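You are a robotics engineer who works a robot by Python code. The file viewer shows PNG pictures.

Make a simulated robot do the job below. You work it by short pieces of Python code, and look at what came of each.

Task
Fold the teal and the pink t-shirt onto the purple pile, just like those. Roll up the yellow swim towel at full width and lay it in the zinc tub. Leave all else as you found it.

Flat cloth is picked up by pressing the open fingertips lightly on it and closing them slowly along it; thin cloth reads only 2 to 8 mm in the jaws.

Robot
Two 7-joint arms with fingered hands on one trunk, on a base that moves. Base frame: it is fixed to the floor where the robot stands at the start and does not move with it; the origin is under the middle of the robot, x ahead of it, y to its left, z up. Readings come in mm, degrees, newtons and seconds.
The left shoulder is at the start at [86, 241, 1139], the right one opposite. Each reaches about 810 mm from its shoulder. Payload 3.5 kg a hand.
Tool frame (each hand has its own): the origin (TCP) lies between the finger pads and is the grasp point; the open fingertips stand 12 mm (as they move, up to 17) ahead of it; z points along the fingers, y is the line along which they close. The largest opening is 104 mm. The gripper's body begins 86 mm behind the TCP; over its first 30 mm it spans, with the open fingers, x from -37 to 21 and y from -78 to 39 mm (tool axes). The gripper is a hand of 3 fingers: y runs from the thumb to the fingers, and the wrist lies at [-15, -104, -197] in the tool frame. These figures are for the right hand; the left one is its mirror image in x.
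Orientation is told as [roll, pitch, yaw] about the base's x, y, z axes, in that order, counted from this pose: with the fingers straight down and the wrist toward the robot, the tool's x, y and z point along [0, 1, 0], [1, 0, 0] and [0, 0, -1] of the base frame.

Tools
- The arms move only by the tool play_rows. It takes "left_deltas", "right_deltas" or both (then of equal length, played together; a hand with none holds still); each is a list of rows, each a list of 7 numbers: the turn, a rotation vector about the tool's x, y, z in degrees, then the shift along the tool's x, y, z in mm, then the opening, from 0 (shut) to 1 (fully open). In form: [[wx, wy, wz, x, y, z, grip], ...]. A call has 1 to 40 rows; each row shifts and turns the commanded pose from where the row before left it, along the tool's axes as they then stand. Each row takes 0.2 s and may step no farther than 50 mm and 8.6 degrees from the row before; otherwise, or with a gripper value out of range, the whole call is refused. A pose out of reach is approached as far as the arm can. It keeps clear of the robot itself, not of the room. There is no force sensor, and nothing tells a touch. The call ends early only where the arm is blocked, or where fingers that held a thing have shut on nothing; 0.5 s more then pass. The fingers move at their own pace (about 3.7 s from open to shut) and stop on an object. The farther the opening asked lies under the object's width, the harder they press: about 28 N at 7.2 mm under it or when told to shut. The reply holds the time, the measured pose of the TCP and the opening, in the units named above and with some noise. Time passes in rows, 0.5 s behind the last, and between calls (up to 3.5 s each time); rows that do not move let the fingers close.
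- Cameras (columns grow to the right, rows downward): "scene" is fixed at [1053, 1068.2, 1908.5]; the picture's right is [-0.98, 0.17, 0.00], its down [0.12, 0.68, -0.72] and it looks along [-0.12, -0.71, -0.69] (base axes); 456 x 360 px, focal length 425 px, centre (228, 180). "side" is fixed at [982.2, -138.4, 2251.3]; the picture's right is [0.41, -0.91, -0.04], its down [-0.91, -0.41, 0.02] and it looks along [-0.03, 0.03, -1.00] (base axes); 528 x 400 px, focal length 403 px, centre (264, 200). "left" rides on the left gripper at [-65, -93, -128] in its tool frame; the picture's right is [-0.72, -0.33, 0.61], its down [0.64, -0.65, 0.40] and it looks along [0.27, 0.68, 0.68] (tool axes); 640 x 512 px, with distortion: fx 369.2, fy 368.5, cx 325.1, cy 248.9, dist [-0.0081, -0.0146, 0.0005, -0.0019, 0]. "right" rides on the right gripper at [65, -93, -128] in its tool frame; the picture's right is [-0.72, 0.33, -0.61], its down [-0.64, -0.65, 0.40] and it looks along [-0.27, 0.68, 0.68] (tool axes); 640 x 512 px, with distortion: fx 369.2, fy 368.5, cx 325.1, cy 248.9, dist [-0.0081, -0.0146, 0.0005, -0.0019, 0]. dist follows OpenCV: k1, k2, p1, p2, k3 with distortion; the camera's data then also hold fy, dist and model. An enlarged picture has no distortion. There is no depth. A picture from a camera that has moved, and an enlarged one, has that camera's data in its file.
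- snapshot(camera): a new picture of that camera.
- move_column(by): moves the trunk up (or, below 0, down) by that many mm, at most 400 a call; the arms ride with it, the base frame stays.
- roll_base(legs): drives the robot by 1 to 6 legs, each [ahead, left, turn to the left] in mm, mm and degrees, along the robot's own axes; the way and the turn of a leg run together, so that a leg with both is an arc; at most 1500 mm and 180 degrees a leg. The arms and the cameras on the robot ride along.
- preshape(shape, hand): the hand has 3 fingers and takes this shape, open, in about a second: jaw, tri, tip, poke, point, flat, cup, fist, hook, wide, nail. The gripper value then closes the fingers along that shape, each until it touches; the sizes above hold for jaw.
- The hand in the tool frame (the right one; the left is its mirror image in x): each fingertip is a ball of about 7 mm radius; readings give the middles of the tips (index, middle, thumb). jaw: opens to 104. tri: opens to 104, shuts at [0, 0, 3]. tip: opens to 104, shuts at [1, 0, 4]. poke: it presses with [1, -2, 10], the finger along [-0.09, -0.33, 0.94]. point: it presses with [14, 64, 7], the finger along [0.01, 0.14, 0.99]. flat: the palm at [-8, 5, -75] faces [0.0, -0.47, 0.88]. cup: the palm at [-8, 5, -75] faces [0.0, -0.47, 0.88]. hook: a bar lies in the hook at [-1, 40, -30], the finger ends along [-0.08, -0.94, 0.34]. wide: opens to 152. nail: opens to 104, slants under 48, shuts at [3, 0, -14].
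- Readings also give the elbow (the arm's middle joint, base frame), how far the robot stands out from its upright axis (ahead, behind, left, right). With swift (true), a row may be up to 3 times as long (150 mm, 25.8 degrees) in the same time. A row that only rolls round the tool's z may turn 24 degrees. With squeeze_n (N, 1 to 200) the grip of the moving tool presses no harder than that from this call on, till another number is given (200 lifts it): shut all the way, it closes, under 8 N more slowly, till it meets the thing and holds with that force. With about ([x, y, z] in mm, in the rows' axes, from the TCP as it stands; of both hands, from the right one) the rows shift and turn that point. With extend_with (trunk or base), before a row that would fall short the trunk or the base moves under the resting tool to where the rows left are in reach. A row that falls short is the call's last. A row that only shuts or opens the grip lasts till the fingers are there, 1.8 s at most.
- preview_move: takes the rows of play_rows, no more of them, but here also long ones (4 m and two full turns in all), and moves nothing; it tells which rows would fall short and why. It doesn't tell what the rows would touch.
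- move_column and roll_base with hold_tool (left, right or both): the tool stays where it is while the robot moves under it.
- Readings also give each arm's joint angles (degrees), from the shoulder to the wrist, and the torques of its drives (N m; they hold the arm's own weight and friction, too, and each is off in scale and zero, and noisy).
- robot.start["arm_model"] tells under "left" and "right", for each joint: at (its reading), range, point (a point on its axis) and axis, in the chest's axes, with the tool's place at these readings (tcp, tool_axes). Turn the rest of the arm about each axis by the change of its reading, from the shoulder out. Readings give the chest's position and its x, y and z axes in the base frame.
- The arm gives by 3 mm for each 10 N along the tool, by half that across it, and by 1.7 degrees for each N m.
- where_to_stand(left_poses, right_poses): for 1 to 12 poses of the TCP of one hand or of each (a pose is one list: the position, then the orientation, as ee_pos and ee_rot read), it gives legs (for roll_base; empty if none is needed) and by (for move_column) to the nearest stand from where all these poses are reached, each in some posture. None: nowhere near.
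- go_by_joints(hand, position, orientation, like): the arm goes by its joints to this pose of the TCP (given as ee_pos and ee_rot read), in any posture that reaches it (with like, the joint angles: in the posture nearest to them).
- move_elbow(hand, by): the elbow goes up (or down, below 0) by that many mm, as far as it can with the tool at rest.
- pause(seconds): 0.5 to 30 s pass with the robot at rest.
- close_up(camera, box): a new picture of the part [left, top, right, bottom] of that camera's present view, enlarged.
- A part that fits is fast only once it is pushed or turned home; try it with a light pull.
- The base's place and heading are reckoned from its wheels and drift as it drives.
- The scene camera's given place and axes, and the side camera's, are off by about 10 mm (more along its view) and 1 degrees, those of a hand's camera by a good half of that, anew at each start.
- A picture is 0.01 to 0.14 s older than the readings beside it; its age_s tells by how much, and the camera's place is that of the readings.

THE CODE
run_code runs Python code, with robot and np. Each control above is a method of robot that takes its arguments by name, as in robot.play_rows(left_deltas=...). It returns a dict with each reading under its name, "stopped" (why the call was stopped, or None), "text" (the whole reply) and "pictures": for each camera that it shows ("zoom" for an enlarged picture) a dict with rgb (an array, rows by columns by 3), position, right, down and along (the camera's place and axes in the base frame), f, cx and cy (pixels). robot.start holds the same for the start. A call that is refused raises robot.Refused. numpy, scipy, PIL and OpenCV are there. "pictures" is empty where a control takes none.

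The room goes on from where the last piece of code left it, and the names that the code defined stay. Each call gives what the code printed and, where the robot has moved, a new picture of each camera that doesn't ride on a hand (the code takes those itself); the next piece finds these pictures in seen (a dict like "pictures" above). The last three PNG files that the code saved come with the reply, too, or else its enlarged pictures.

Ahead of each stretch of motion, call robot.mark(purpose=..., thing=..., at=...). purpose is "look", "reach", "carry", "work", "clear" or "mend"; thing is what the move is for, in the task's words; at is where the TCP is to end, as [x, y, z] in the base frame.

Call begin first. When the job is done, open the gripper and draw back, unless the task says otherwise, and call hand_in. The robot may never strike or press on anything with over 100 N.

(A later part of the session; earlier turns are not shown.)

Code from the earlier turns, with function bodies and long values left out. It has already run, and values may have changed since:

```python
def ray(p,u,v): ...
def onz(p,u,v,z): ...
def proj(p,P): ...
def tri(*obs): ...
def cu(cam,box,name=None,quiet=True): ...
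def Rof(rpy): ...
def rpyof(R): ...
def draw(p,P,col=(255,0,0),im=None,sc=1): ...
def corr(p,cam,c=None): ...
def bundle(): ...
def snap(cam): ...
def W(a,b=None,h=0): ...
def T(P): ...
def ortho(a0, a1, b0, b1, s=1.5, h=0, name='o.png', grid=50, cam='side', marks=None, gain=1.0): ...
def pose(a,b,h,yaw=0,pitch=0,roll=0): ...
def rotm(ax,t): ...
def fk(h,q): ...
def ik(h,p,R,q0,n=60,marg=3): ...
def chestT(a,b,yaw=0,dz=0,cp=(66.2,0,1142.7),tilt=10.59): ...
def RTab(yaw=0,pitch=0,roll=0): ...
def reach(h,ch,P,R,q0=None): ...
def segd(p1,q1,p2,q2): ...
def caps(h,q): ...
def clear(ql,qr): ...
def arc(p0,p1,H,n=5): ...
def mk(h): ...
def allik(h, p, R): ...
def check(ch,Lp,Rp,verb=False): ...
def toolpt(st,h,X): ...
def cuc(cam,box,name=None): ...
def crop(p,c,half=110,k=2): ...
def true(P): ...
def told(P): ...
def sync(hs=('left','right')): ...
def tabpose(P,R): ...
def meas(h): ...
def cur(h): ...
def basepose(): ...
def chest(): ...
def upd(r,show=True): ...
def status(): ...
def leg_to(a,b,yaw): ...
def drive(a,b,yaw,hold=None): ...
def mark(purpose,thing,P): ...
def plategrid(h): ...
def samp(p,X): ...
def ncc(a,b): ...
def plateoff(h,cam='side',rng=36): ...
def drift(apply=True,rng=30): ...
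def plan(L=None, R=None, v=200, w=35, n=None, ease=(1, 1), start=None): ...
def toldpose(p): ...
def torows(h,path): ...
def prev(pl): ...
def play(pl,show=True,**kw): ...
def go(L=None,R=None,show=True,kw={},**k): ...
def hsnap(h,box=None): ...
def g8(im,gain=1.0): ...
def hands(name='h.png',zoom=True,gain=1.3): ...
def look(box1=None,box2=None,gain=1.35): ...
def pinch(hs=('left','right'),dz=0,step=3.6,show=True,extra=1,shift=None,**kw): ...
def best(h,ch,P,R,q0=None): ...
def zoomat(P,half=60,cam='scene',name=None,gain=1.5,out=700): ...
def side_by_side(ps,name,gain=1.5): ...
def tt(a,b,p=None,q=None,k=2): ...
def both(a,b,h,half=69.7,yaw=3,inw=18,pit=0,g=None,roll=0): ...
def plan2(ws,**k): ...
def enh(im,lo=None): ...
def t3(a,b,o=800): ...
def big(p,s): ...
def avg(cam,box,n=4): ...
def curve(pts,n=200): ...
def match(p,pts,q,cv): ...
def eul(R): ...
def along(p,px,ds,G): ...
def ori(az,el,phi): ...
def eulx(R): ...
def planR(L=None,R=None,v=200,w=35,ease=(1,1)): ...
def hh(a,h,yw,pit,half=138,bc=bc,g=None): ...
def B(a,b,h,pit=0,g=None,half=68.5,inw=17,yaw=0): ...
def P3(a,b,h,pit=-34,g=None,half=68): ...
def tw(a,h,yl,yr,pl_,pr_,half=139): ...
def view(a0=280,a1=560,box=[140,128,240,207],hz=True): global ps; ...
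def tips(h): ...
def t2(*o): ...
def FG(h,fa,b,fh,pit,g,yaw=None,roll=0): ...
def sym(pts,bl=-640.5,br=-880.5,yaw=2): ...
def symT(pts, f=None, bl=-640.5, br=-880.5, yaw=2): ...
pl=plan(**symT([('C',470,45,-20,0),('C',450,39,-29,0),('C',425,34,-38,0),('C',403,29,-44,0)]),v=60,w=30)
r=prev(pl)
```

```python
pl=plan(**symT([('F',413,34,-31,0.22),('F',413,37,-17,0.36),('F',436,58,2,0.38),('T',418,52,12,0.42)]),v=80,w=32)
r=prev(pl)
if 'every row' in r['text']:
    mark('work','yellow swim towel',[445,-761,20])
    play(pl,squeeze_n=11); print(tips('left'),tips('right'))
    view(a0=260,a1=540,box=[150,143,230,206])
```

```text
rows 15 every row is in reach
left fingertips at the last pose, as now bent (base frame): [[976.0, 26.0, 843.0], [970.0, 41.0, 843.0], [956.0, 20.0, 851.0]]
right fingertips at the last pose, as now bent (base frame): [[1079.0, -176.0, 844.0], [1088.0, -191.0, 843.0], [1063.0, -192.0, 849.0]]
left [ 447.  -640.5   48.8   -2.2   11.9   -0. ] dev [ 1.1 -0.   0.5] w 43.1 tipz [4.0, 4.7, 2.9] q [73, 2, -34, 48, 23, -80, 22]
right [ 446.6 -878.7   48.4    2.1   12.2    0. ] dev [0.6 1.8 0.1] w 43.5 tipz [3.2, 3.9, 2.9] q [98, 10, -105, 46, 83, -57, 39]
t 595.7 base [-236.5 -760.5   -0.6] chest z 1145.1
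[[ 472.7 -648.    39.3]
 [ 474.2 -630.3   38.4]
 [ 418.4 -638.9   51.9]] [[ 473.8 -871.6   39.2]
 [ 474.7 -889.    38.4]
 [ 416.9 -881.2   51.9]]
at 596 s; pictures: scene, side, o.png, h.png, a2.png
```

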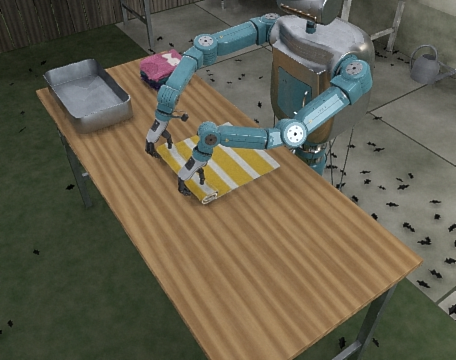

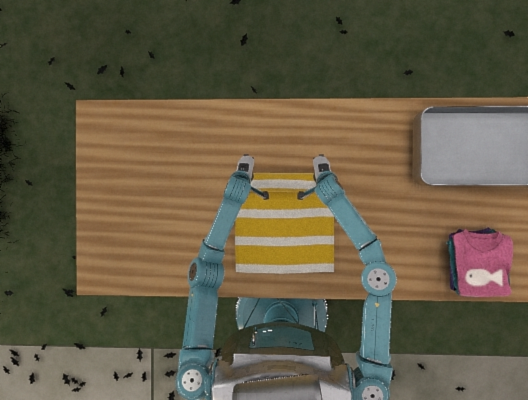

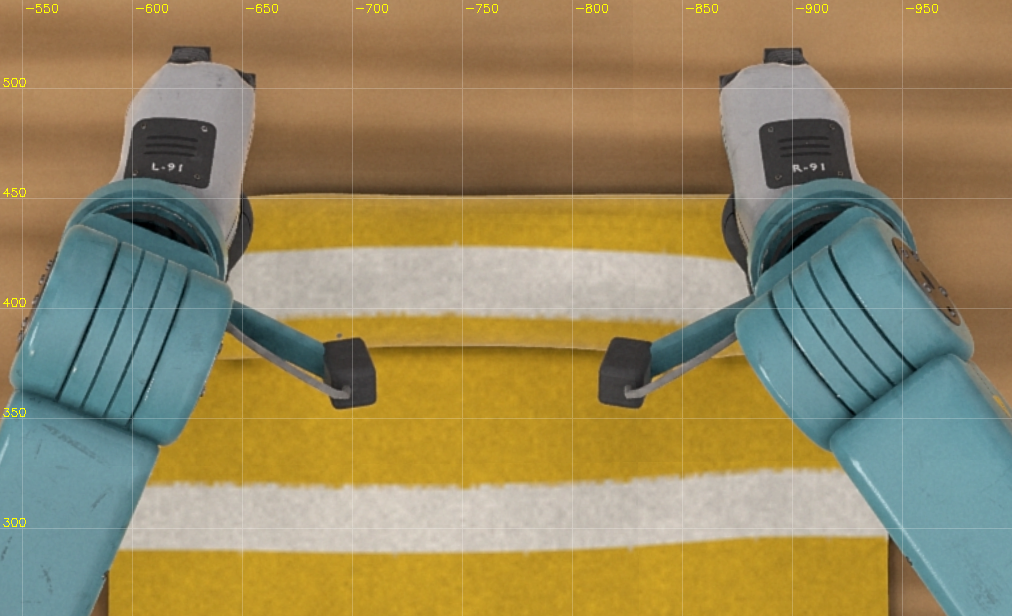

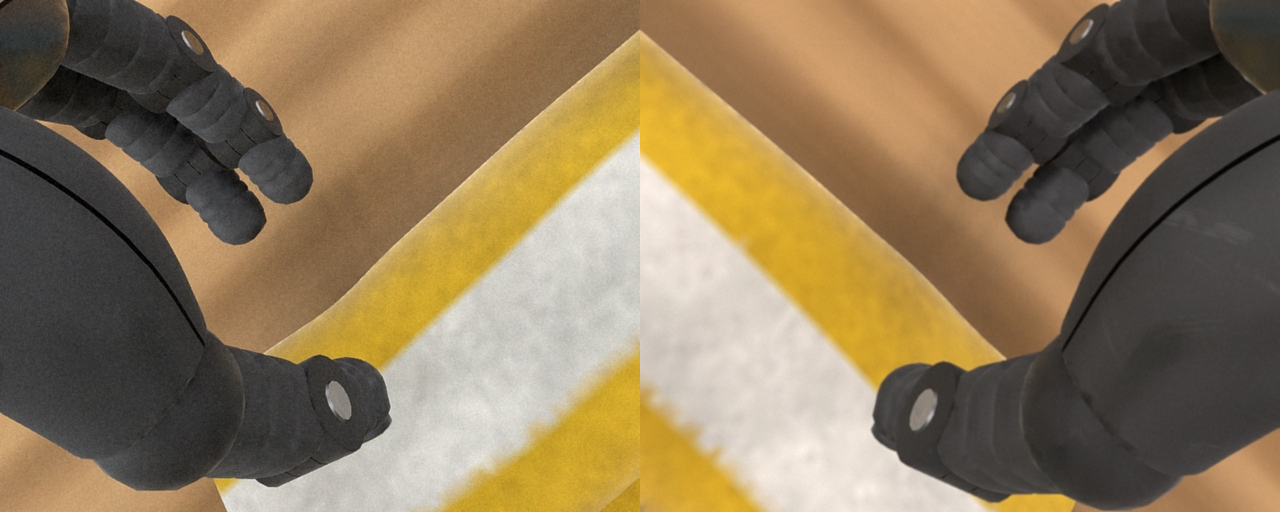

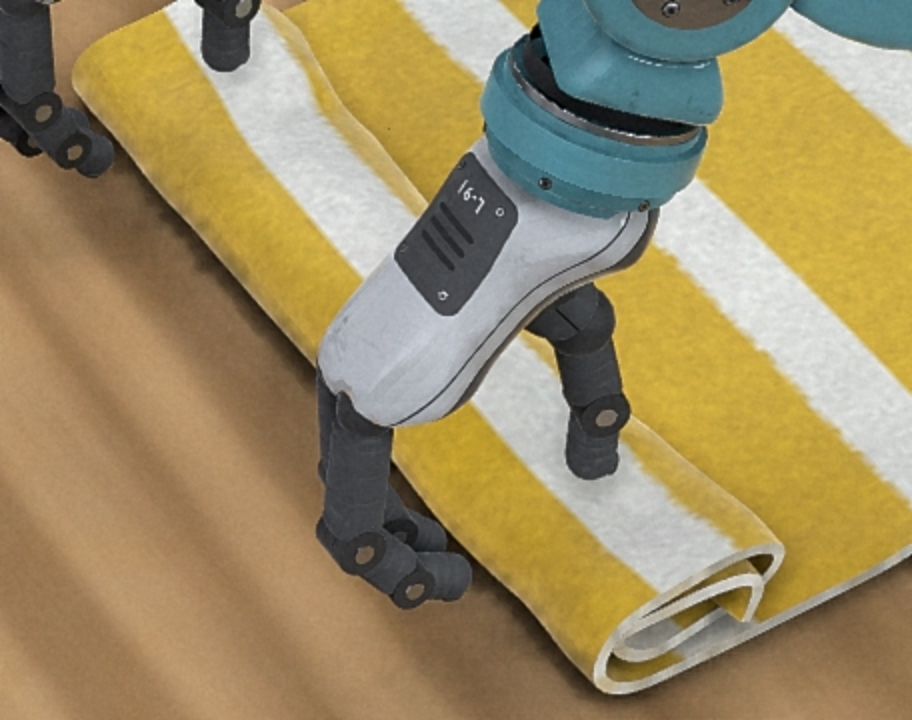

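```python
pl=plan(**symT([('T',(411,410),36,12,0.39),('T',(410,409),22,12,0.39)]),v=60,w=30)
r=prev(pl)
if 'every row' in r['text']:
    play(pl,squeeze_n=11); print(tips('left'),tips('right'))
    pl=plan(**symT([('T',(410,409),21.6,14,0.26),('T',(411,410),21.4,9,0.16),('T',(410,409),21.4,2,0.0)]),v=40,w=20,n=11)
    r=prev(pl)
    if 'every row' in r['text']:
        play(pl,squeeze_n=11); print(tips('left'),tips('right'))
    view(a0=260,a1=540,box=[150,143,230,206])
```

```text
rows 5 every row is in reach
left fingertips at the last pose, as now bent (base frame): [[981.0, 27.0, 810.0], [975.0, 43.0, 810.0], [928.0, 9.0, 823.0]]
right fingertips at the last pose, as now bent (base frame): [[1083.0, -174.0, 810.0], [1091.0, -189.0, 810.0], [1036.0, -208.0, 823.0]]
left [ 437.6 -640.6   20.2   -2.2   11.9   -0. ] dev [ 1.3 -0.1  1.5] w 41.2 tipz [4.0, 4.3, 2.7] q [69, 3, -35, 51, 22, -78, 23]
right [ 436.5 -879.5   19.8    2.    12.1   -0.1] dev [1.2 1.  1.1] w 41.2 tipz [3.9, 4.1, 2.2] q [96, 11, -108, 49, 82, -54, 42]
t 597.2 base [-236.5 -760.5   -0.6] chest z 1145.6
[[ 462.5 -647.    10.8]
 [ 465.1 -630.3   10.1]
 [ 410.2 -639.3   23.2]] [[ 461.9 -872.8   10.3]
 [ 462.7 -889.6   10.1]
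 [ 409.1 -880.7   23.4]]
rows 11 every row is in reach
left fingertips at the last pose, as now bent (base frame): [[963.0, 17.0, 820.0], [957.0, 33.0, 820.0], [910.0, 0.0, 823.0]]
right fingertips at the last pose, as now bent (base frame): [[1063.0, -184.0, 820.0], [1072.0, -199.0, 820.0], [1018.0, -216.0, 822.0]]
left [ 416.1 -641.    24.5   -2.1    2.2    0.1] dev [ 1.1 -0.5  1.1] w 16.2 tipz [3.6, 2.5, 1.0] q [58, 10, -37, 75, 17, -79, 31]
right [ 415.3 -879.7   24.4    2.     1.8    0. ] dev [1.2 0.8 1. ] w 20.9 tipz [2.7, 2.9, -0.1] q [100, 21, -113, 74, 61, -49, 69]
t 600.1 base [-236.5 -760.5   -0.6] chest z 1146.2
[[ 430.9 -647.4   20.3]
 [ 431.7 -630.    21.4]
 [ 409.5 -643.2   23.7]] [[ 429.2 -872.9   21.3]
 [ 432.7 -890.    21. ]
 [ 406.4 -879.1   24.8]]
at 600 s; pictures: scene, side, o.png, h.png, a2.png
```

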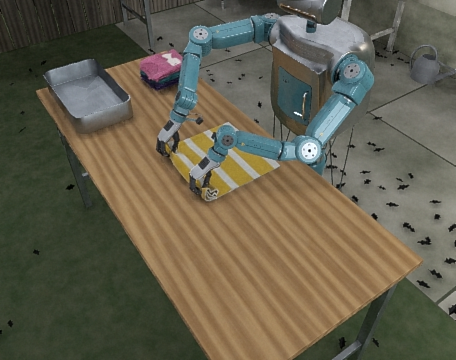

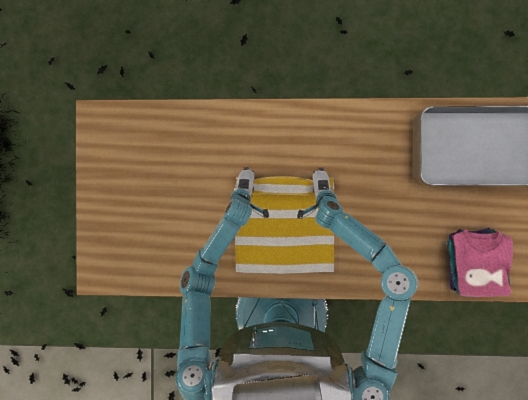

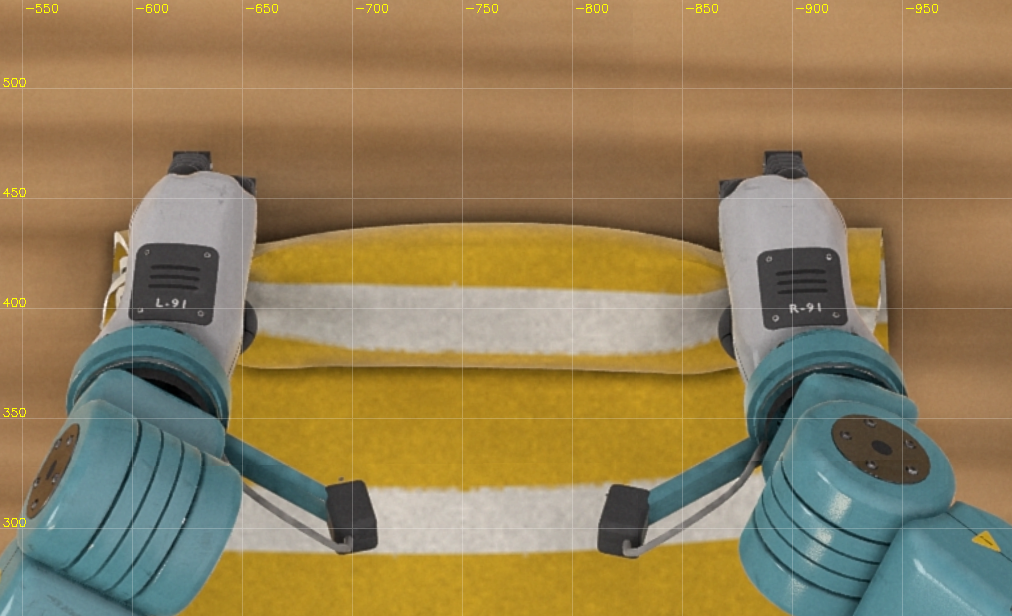

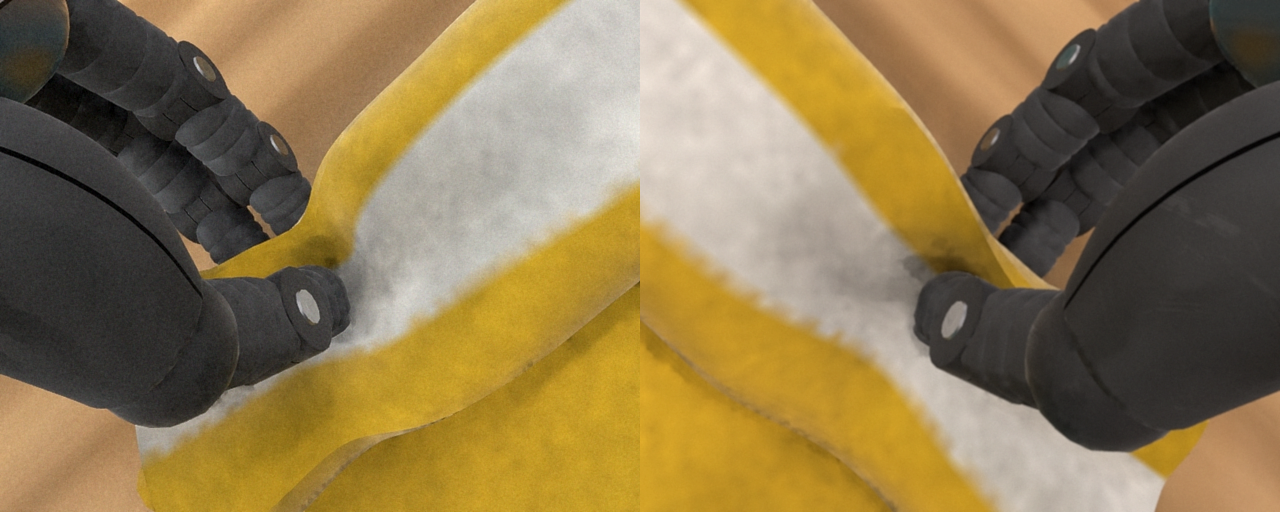

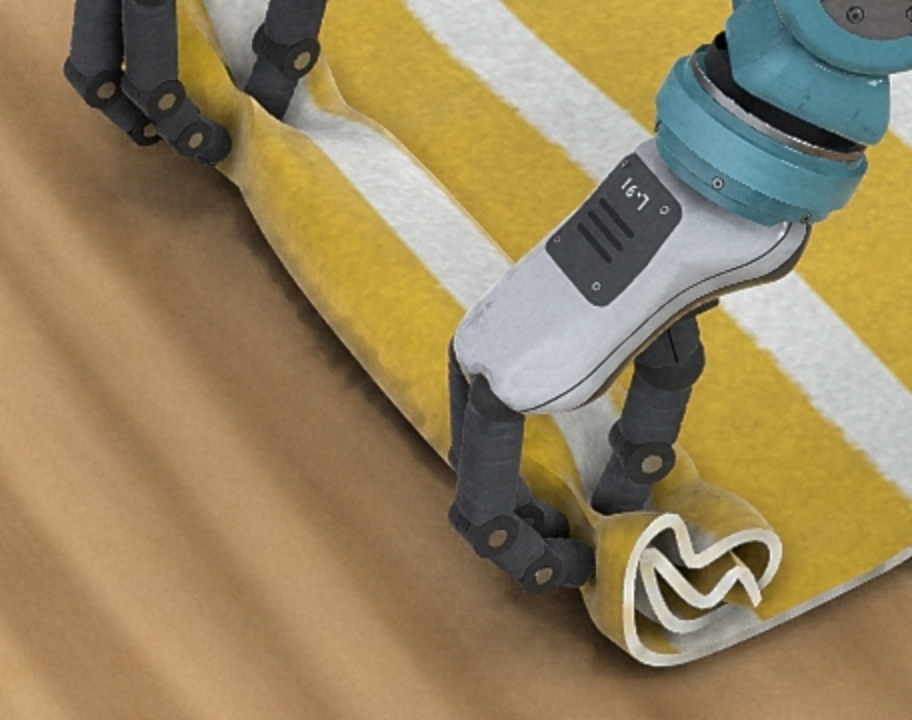

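```python
pl=plan(**symT([('C',445,33,-6,0),('C',492,40,-17,0),('C',480,48,-22,0),('C',440,48,-30,0)]),v=85,w=30)
r=prev(pl)
if 'every row' in r['text']:
    mark('work','yellow swim towel',[368,-761,33])
    play(pl,squeeze_n=11); print(tips('left'),tips('right'))
    view(a0=260,a1=540,box=[148,142,228,205])
```

```text
rows 10 every row is in reach
left fingertips at the last pose, as now bent (base frame): [[974.0, 23.0, 854.0], [967.0, 39.0, 854.0], [954.0, 19.0, 845.0]]
right fingertips at the last pose, as now bent (base frame): [[1075.0, -179.0, 854.0], [1085.0, -192.0, 855.0], [1058.0, -193.0, 845.0]]
left [ 441.4 -640.5   48.5   -2.2  -29.9   -0. ] dev [ 1.4 -0.   0.5] w 14.8 tipz [2.8, 2.9, 0.8] q [44, 15, -38, 90, -11, -54, 44]
right [ 441.2 -879.3   48.4    2.   -30.    -0.2] dev [1.2 1.2 0.4] w 20.0 tipz [2.7, 3.3, -0.1] q [92, 27, -111, 89, 4, -57, 106]
t 602.7 base [-236.5 -760.5   -0.6] chest z 1146.5
[[ 454.5 -647.4   52.9]
 [ 456.2 -630.    53.4]
 [ 435.3 -641.    44.1]] [[ 454.7 -872.6   53.2]
 [ 457.3 -889.4   53.7]
 [ 433.5 -878.7   44.1]]
at 603 s; pictures: scene, side, o.png, h.png, a2.png
```

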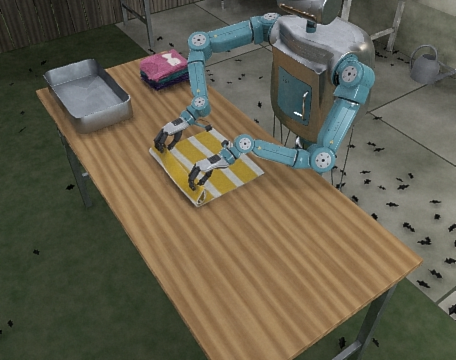

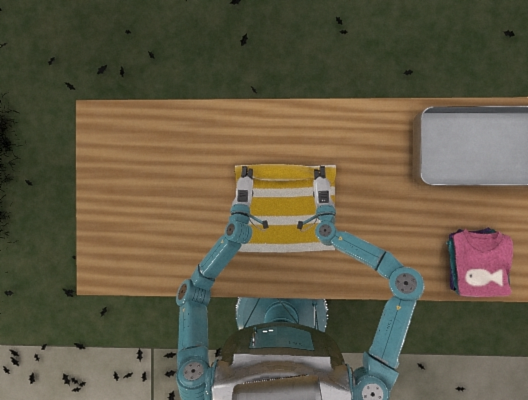

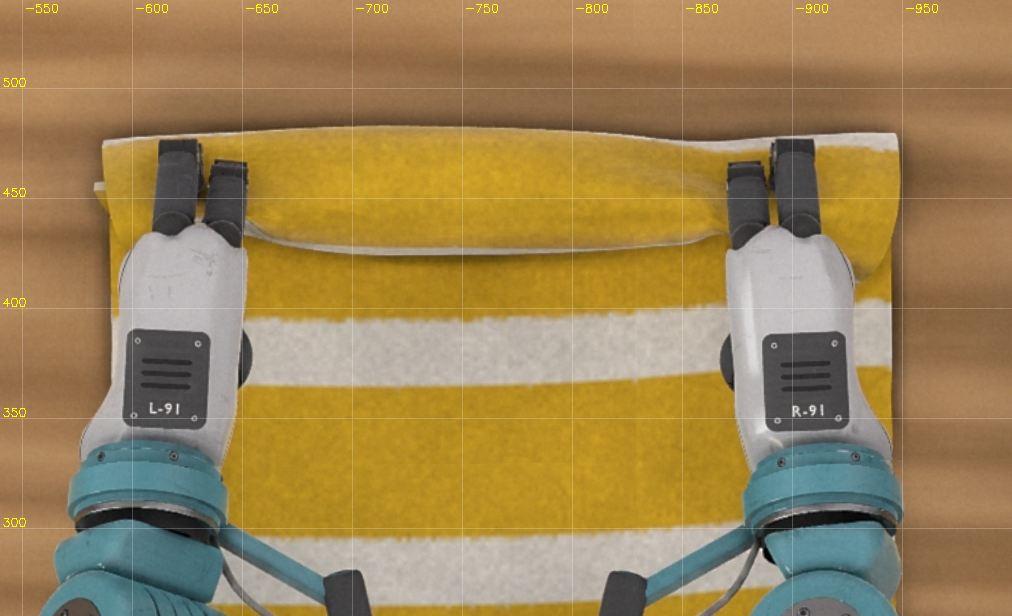

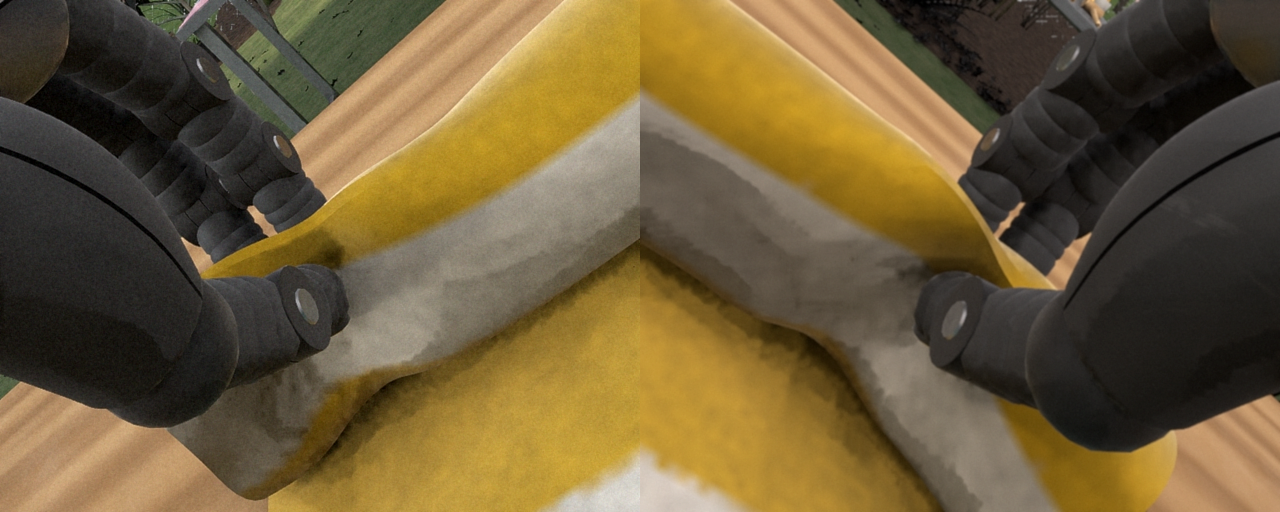

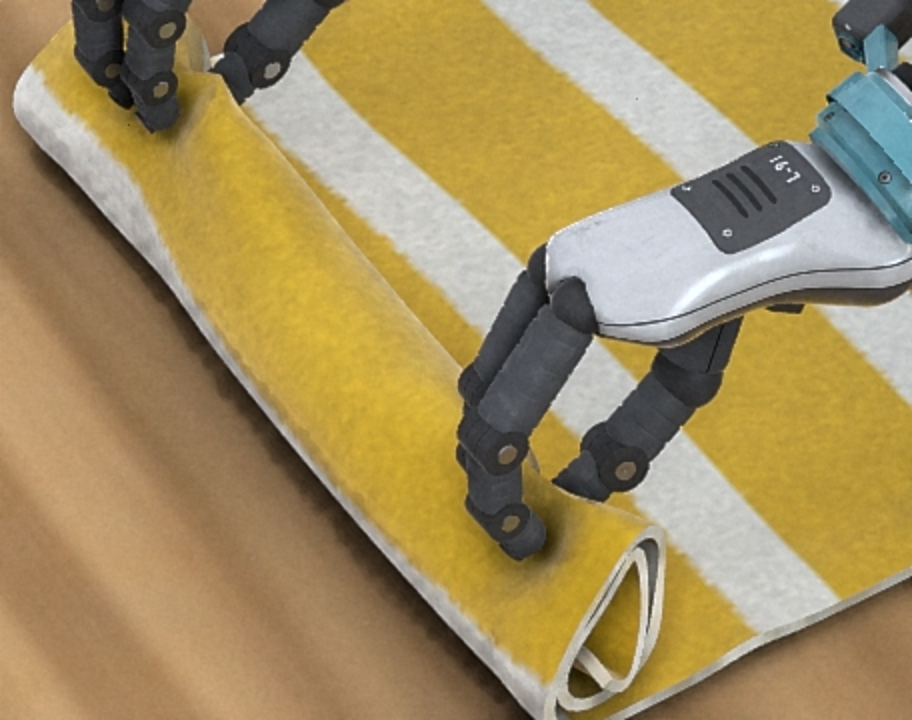

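```python
pl=plan(**symT([('C',414,41,-38,0),('C',389,31,-44,0)]),v=60,w=30)
r=prev(pl)
if 'every row' in r['text']:
    play(pl,squeeze_n=11); print(tips('left'),tips('right'))
    view(a0=260,a1=540,box=[150,143,230,206])
```

```text
rows 7 every row is in reach
left fingertips at the last pose, as now bent (base frame): [[926.0, -1.0, 840.0], [920.0, 15.0, 840.0], [909.0, -3.0, 827.0]]
right fingertips at the last pose, as now bent (base frame): [[1028.0, -203.0, 840.0], [1038.0, -217.0, 841.0], [1014.0, -216.0, 826.0]]
left [ 390.2 -640.3   31.5   -2.1  -44.    -0. ] dev [1.2 0.2 0.5] w 14.8 tipz [2.8, 2.9, 0.8] q [27, 16, -36, 99, -38, -42, 60]
right [ 389.9 -879.6   30.6    2.1  -44.1   -0.2] dev [ 0.9  0.9 -0.4] w 20.0 tipz [2.7, 3.3, -0.1] q [82, 30, -114, 98, -22, -73, 118]
t 605.0 base [-236.5 -760.5   -0.6] chest z 1146.3
[[ 401.8 -647.2   39. ]
 [ 403.4 -629.7   39.8]
 [ 385.4 -640.9   25.7]] [[ 401.8 -872.9   38.6]
 [ 404.2 -889.7   39.6]
 [ 383.4 -879.    24.5]]
at 605 s; pictures: scene, side, o.png, h.png, a2.png
```

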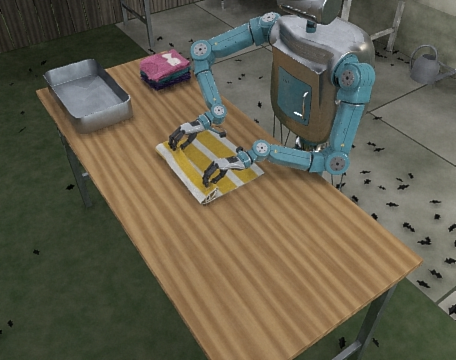

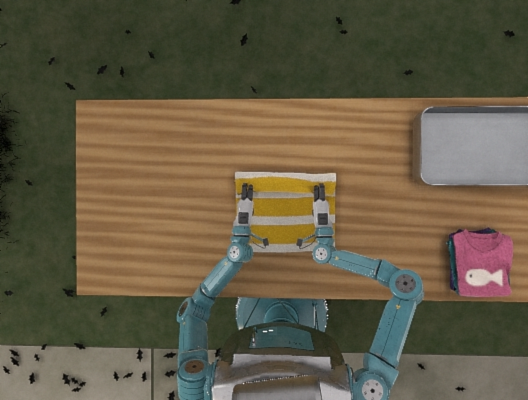

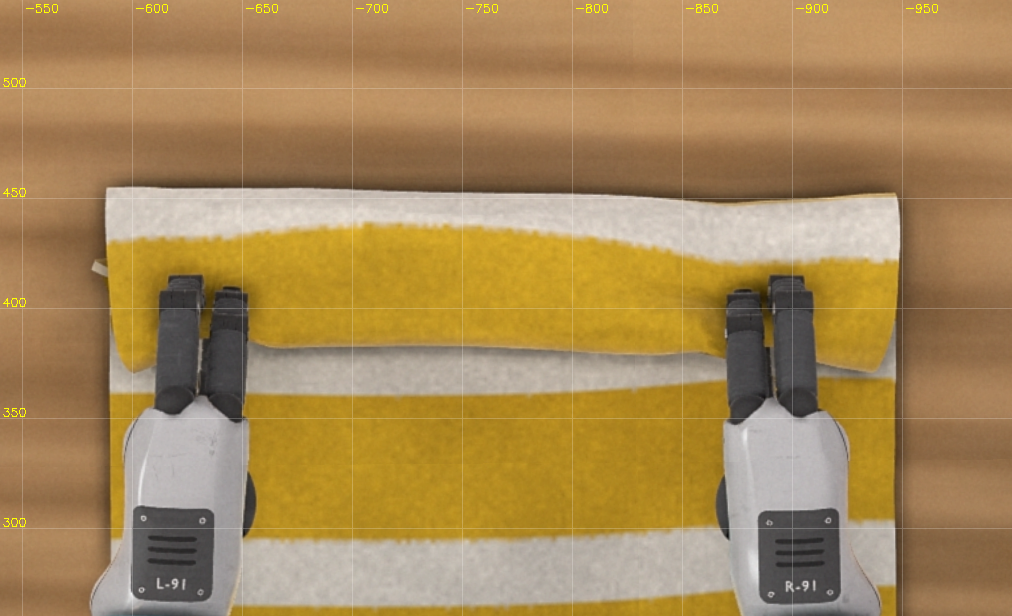

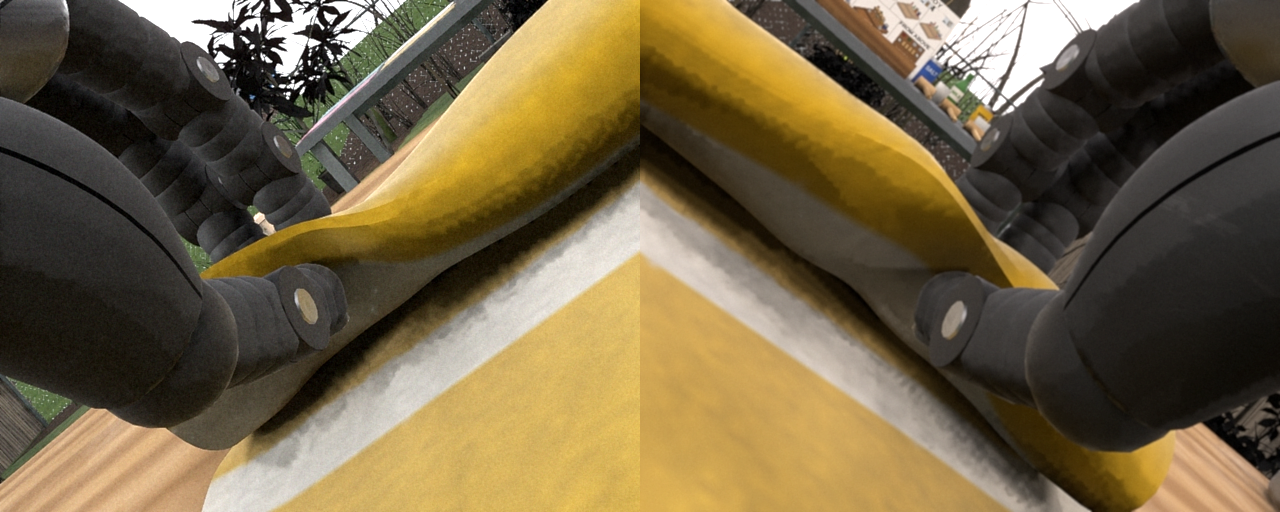

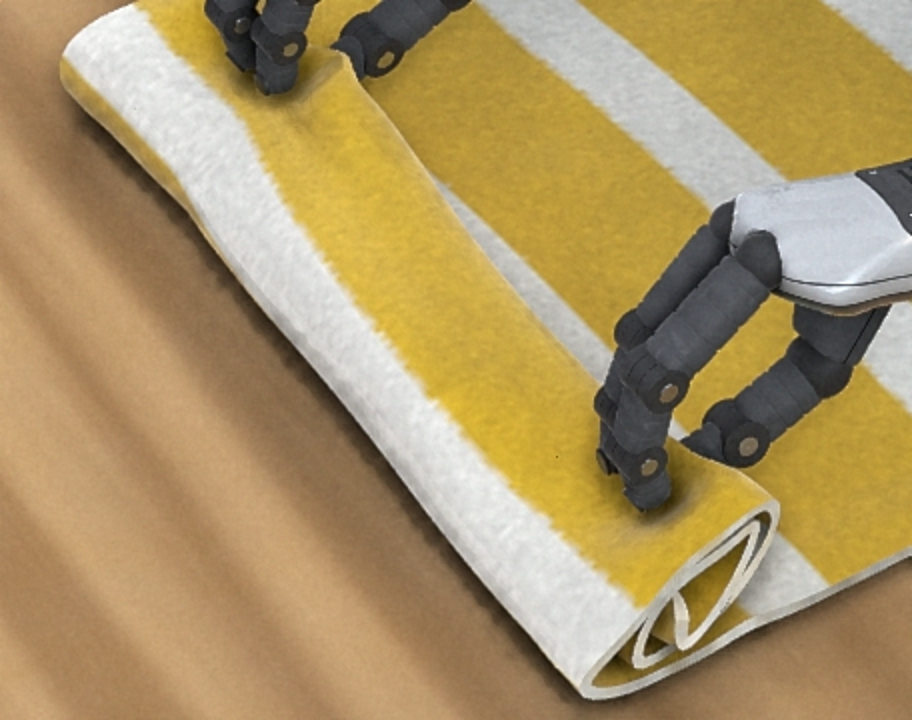

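```python
pl=plan(**symT([('F',401,38,-31,0.26),('F',402,42,-17,0.40),('F',428,64,2,0.42),('T',408,57,12,0.44)]),v=80,w=32)
r=prev(pl)
if 'every row' in r['text']:
    mark('work','yellow swim towel',[435,-761,22])
    play(pl,squeeze_n=11); print(tips('left'),tips('right'))
    view(a0=130,a1=500,box=[150,143,230,206])
```

```text
rows 15 every row is in reach
left fingertips at the last pose, as now bent (base frame): [[970.0, 21.0, 849.0], [963.0, 37.0, 848.0], [949.0, 17.0, 855.0]]
right fingertips at the last pose, as now bent (base frame): [[1072.0, -180.0, 849.0], [1082.0, -194.0, 848.0], [1055.0, -195.0, 856.0]]
left [ 437.6 -641.    54.3   -2.1   12.     0.2] dev [ 0.6 -0.5  1.2] w 45.4 tipz [4.1, 4.0, 3.1] q [71, 4, -34, 54, 22, -83, 23]
right [ 437.9 -879.7   53.     2.1   12.1    0.2] dev [ 0.9  0.8 -0.1] w 44.1 tipz [3.8, 3.6, 3.5] q [98, 13, -104, 52, 81, -58, 42]
t 608.4 base [-236.5 -760.5   -0.6] chest z 1146.3
[[ 465.7 -648.    44.1]
 [ 465.1 -631.1   44.5]
 [ 407.  -641.    57.6]] [[ 466.2 -872.6   43. ]
 [ 467.4 -889.3   43. ]
 [ 408.4 -880.8   55.7]]
at 608 s; pictures: scene, side, o.png, h.png, a2.png
```

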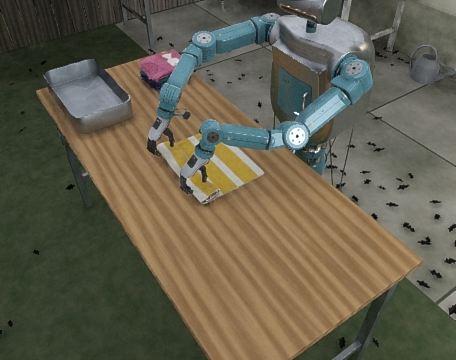

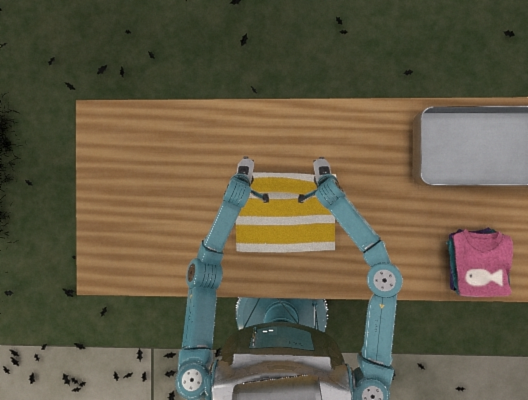

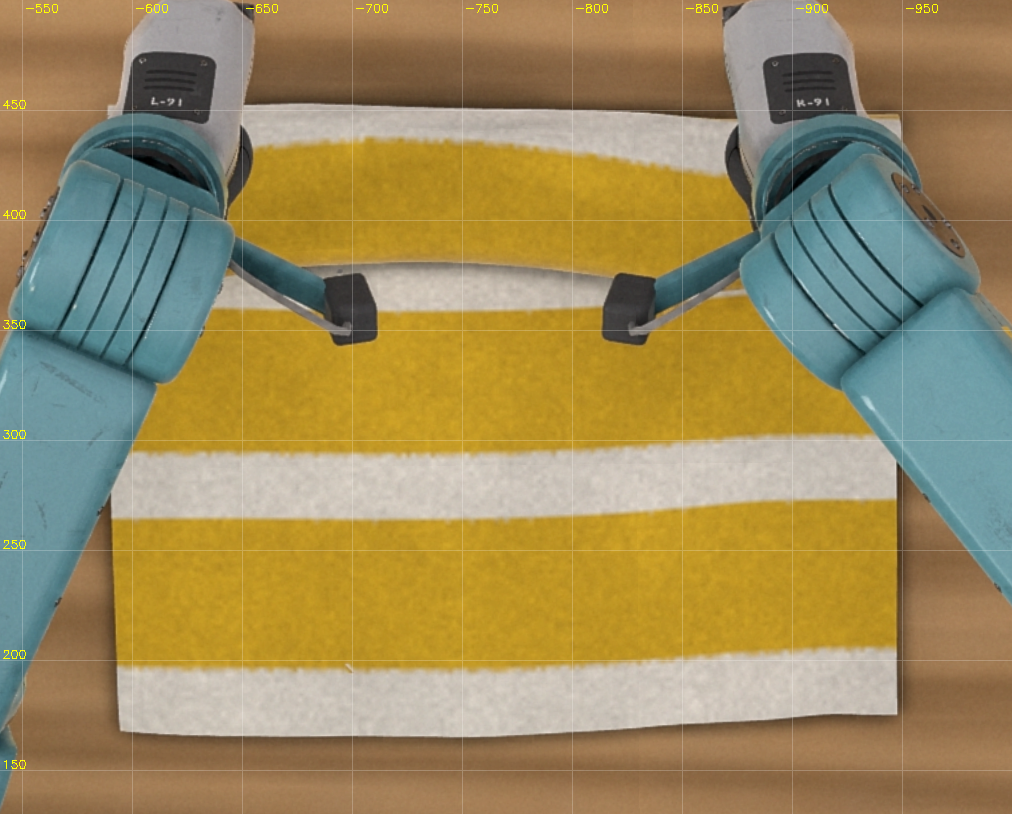

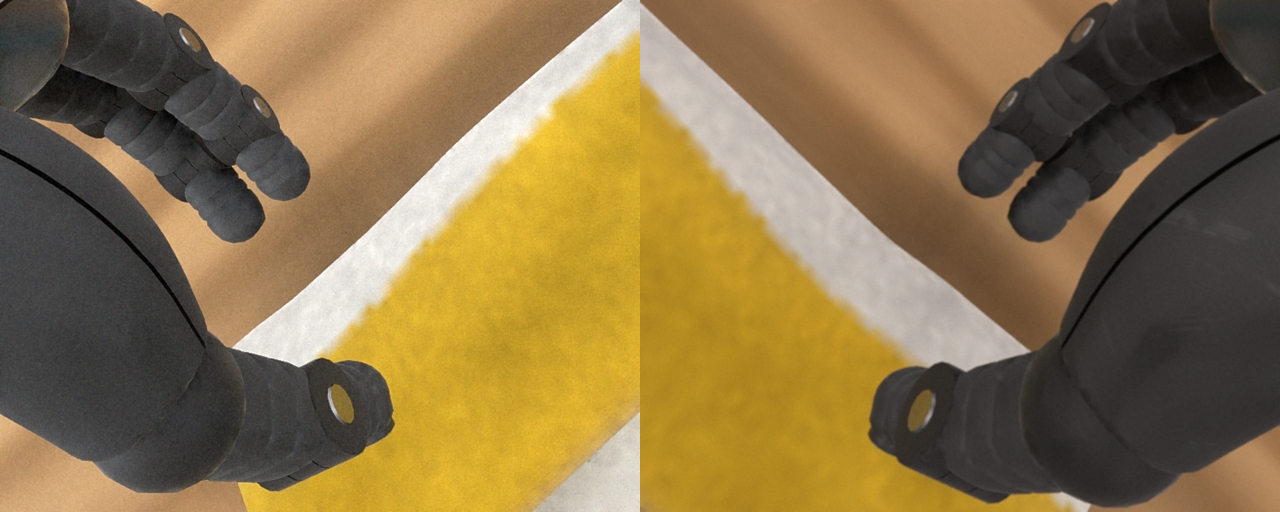

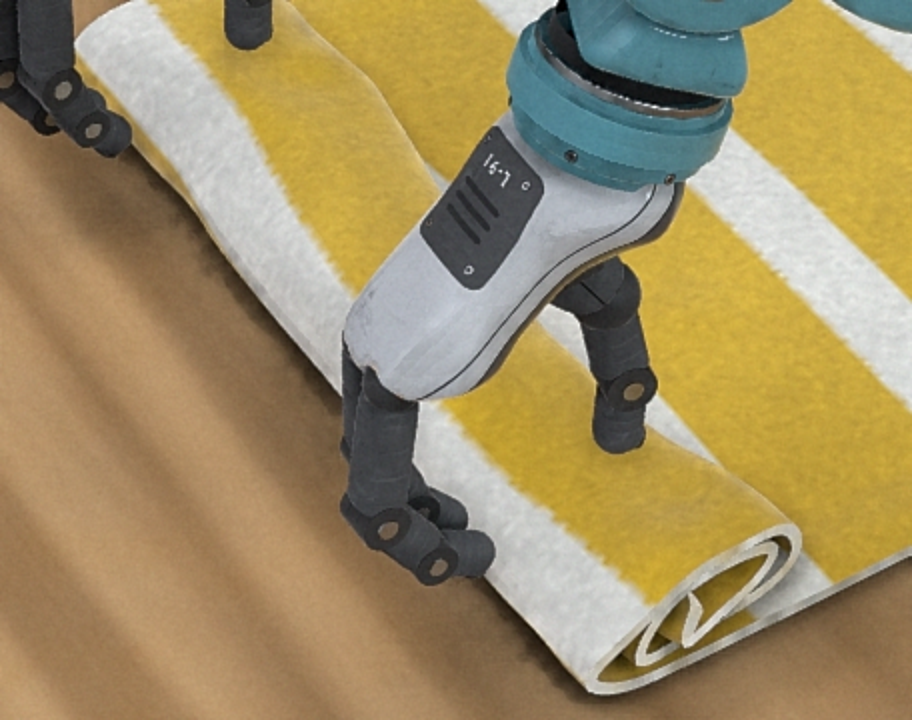

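```python
pl=plan(**symT([('T',(405,402),41,12.5,0.45),('T',(404,400),26.5,13,0.45)]),v=60,w=30)
r=prev(pl)
if 'every row' in r['text']:
    play(pl,squeeze_n=11); print(tips('left'),tips('right'))
    pl=plan(**symT([('T',(404,400),26,16,0.32),('T',(405,401),25.8,12,0.21),('T',(401,397),25.8,4,0.0)]),v=40,w=20,n=12)
    r=prev(pl)
    if 'every row' in r['text']:
        play(pl,squeeze_n=11); print(tips('left'),tips('right'))
    view(a0=260,a1=540,box=[150,143,230,206])
```

```text
rows 5 every row is in reach
left fingertips at the last pose, as now bent (base frame): [[981.0, 26.0, 813.0], [973.0, 41.0, 813.0], [925.0, 7.0, 827.0]]
right fingertips at the last pose, as now bent (base frame): [[1078.0, -176.0, 813.0], [1087.0, -191.0, 813.0], [1030.0, -210.0, 827.0]]
left [ 435.  -640.5   22.8   -2.1   12.6    0. ] dev [ 1.6 -0.   0.8] w 46.8 tipz [4.1, 3.7, 3.4] q [69, 3, -35, 51, 22, -79, 23]
right [ 430.8 -879.3   22.7    2.1   12.6    0.1] dev [1.3 1.2 0.7] w 45.6 tipz [3.8, 3.6, 2.6] q [96, 13, -105, 52, 79, -56, 43]
t 609.8 base [-236.5 -760.5   -0.6] chest z 1146.4
[[ 463.  -647.5   12.3]
 [ 463.6 -631.7   12.7]
 [ 404.3 -639.5   26.2]] [[ 459.  -872.3   12.5]
 [ 460.2 -889.    12.5]
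 [ 399.9 -880.8   26.9]]
rows 12 every row is in reach
left fingertips at the last pose, as now bent (base frame): [[957.0, 15.0, 823.0], [950.0, 30.0, 823.0], [900.0, -5.0, 828.0]]
right fingertips at the last pose, as now bent (base frame): [[1055.0, -188.0, 823.0], [1063.0, -203.0, 823.0], [1005.0, -223.0, 828.0]]
left [ 407.9 -641.2   30.    -2.3    3.9   -0.2] dev [ 1.8 -0.7  2.4] w 18.8 tipz [3.1, 2.9, 0.9] q [58, 10, -35, 76, 17, -82, 30]
right [ 403.1 -879.6   29.     2.1    4.1   -0.2] dev [1.  0.9 1.4] w 18.3 tipz [3.1, 3.1, 0.7] q [100, 22, -111, 76, 62, -52, 67]
t 612.8 base [-236.5 -760.5   -0.6] chest z 1146.3
[[ 421.5 -647.6   26. ]
 [ 423.  -630.7   26.1]
 [ 397.2 -641.1   29.8]] [[ 416.1 -872.9   24.9]
 [ 417.7 -890.5   24.9]
 [ 392.7 -877.9   29. ]]
at 613 s; pictures: scene, side, o.png, h.png, a2.png
```

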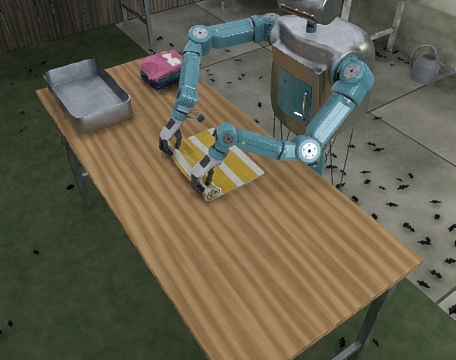

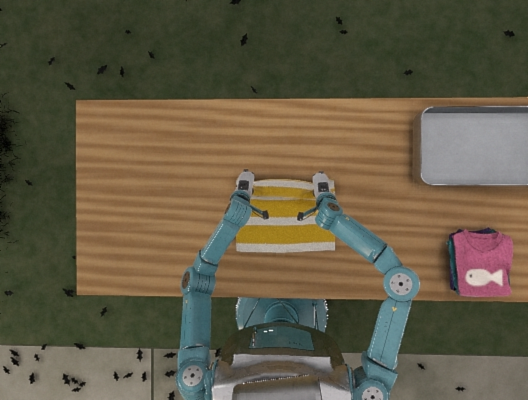

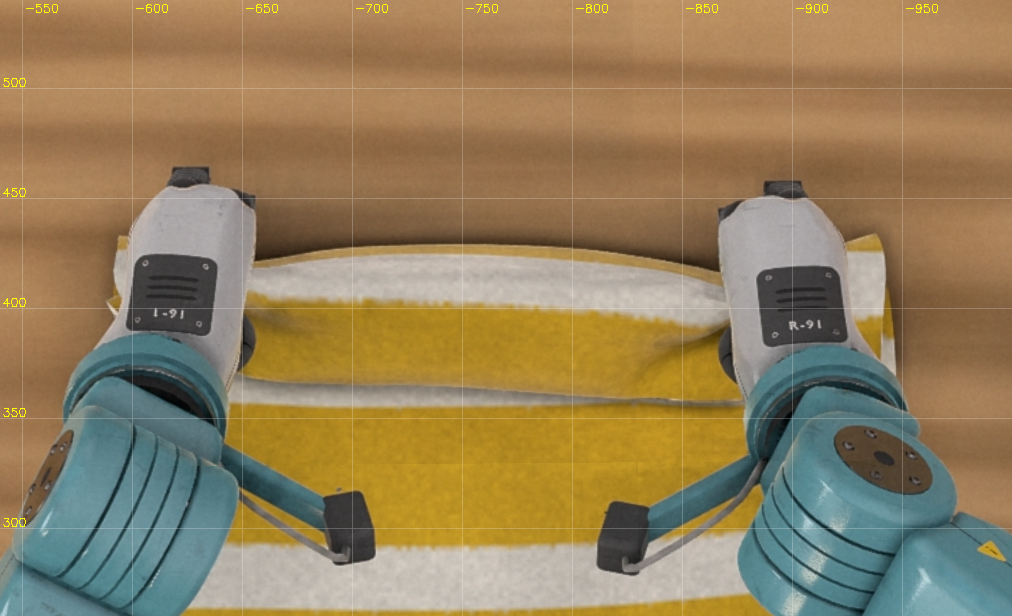

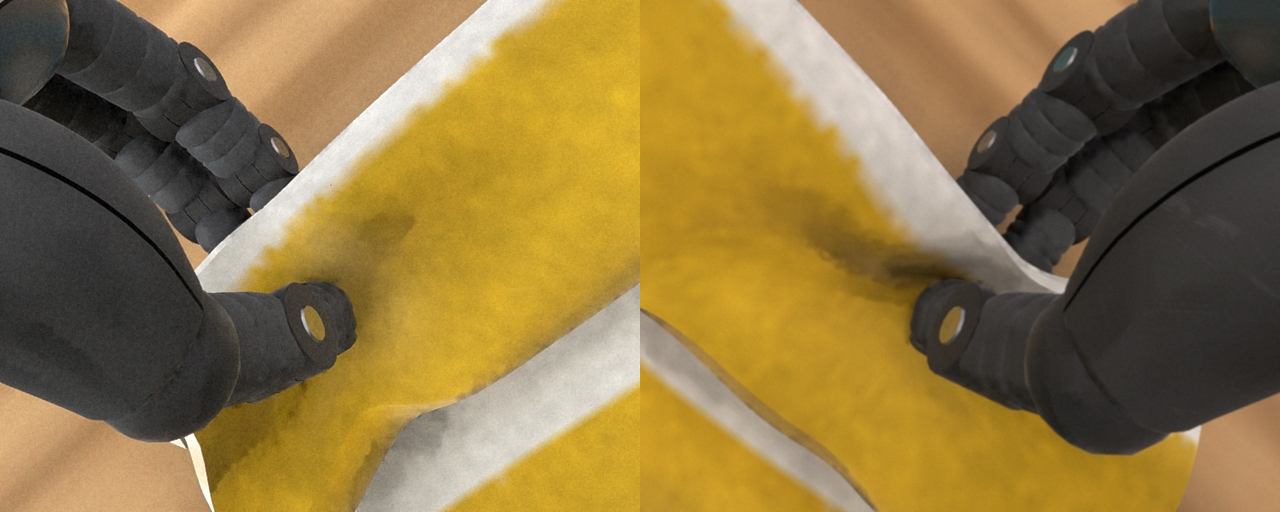

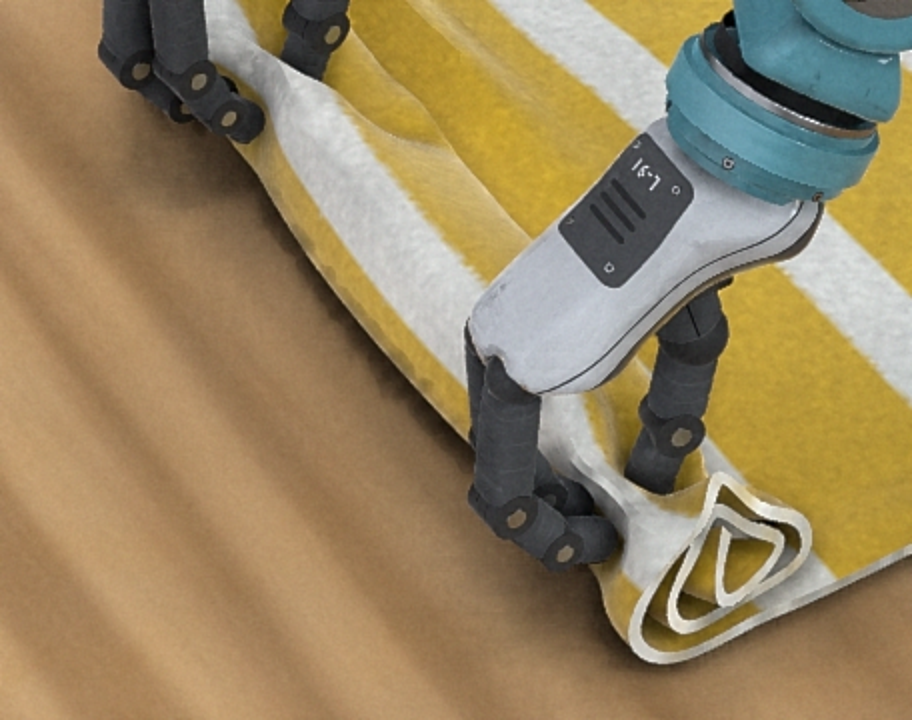

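```python
pl=plan(**symT([('C',(440,437),37,-5,0),('C',(494,490),43,-17,0),('C',(481,477),51,-22,0),('C',(436,432),51,-30,0)]),v=85,w=30)
r=prev(pl)
if 'every row' in r['text']:
    mark('work','yellow swim towel',[378,-761,34])
    play(pl,squeeze_n=11); print(tips('left'),tips('right'))
    view(a0=200,a1=540,box=[148,144,228,207])
```

```text
rows 11 every row is in reach
left fingertips at the last pose, as now bent (base frame): [[970.0, 21.0, 857.0], [963.0, 37.0, 857.0], [947.0, 16.0, 846.0]]
right fingertips at the last pose, as now bent (base frame): [[1068.0, -182.0, 857.0], [1076.0, -197.0, 857.0], [1051.0, -198.0, 846.0]]
left [ 437.8 -640.4   51.4   -2.   -29.9    0.1] dev [1.8 0.1 0.4] w 18.3 tipz [3.1, 3.1, 1.2] q [43, 15, -37, 91, -11, -55, 44]
right [ 432.9 -879.8   51.1    2.3  -29.8   -0.2] dev [0.9 0.7 0.1] w 9.4 tipz [4.1, 5.0, 2.2] q [91, 29, -109, 92, 4, -58, 104]
t 615.7 base [-236.5 -760.5   -0.6] chest z 1145.6
[[ 451.3 -646.6   55.7]
 [ 452.1 -629.5   55.8]
 [ 430.2 -641.3   45.6]] [[ 445.3 -874.    53.6]
 [ 446.3 -890.5   52.8]
 [ 425.9 -879.2   44.6]]
at 616 s; pictures: scene, side, o.png, h.png, a2.png
```

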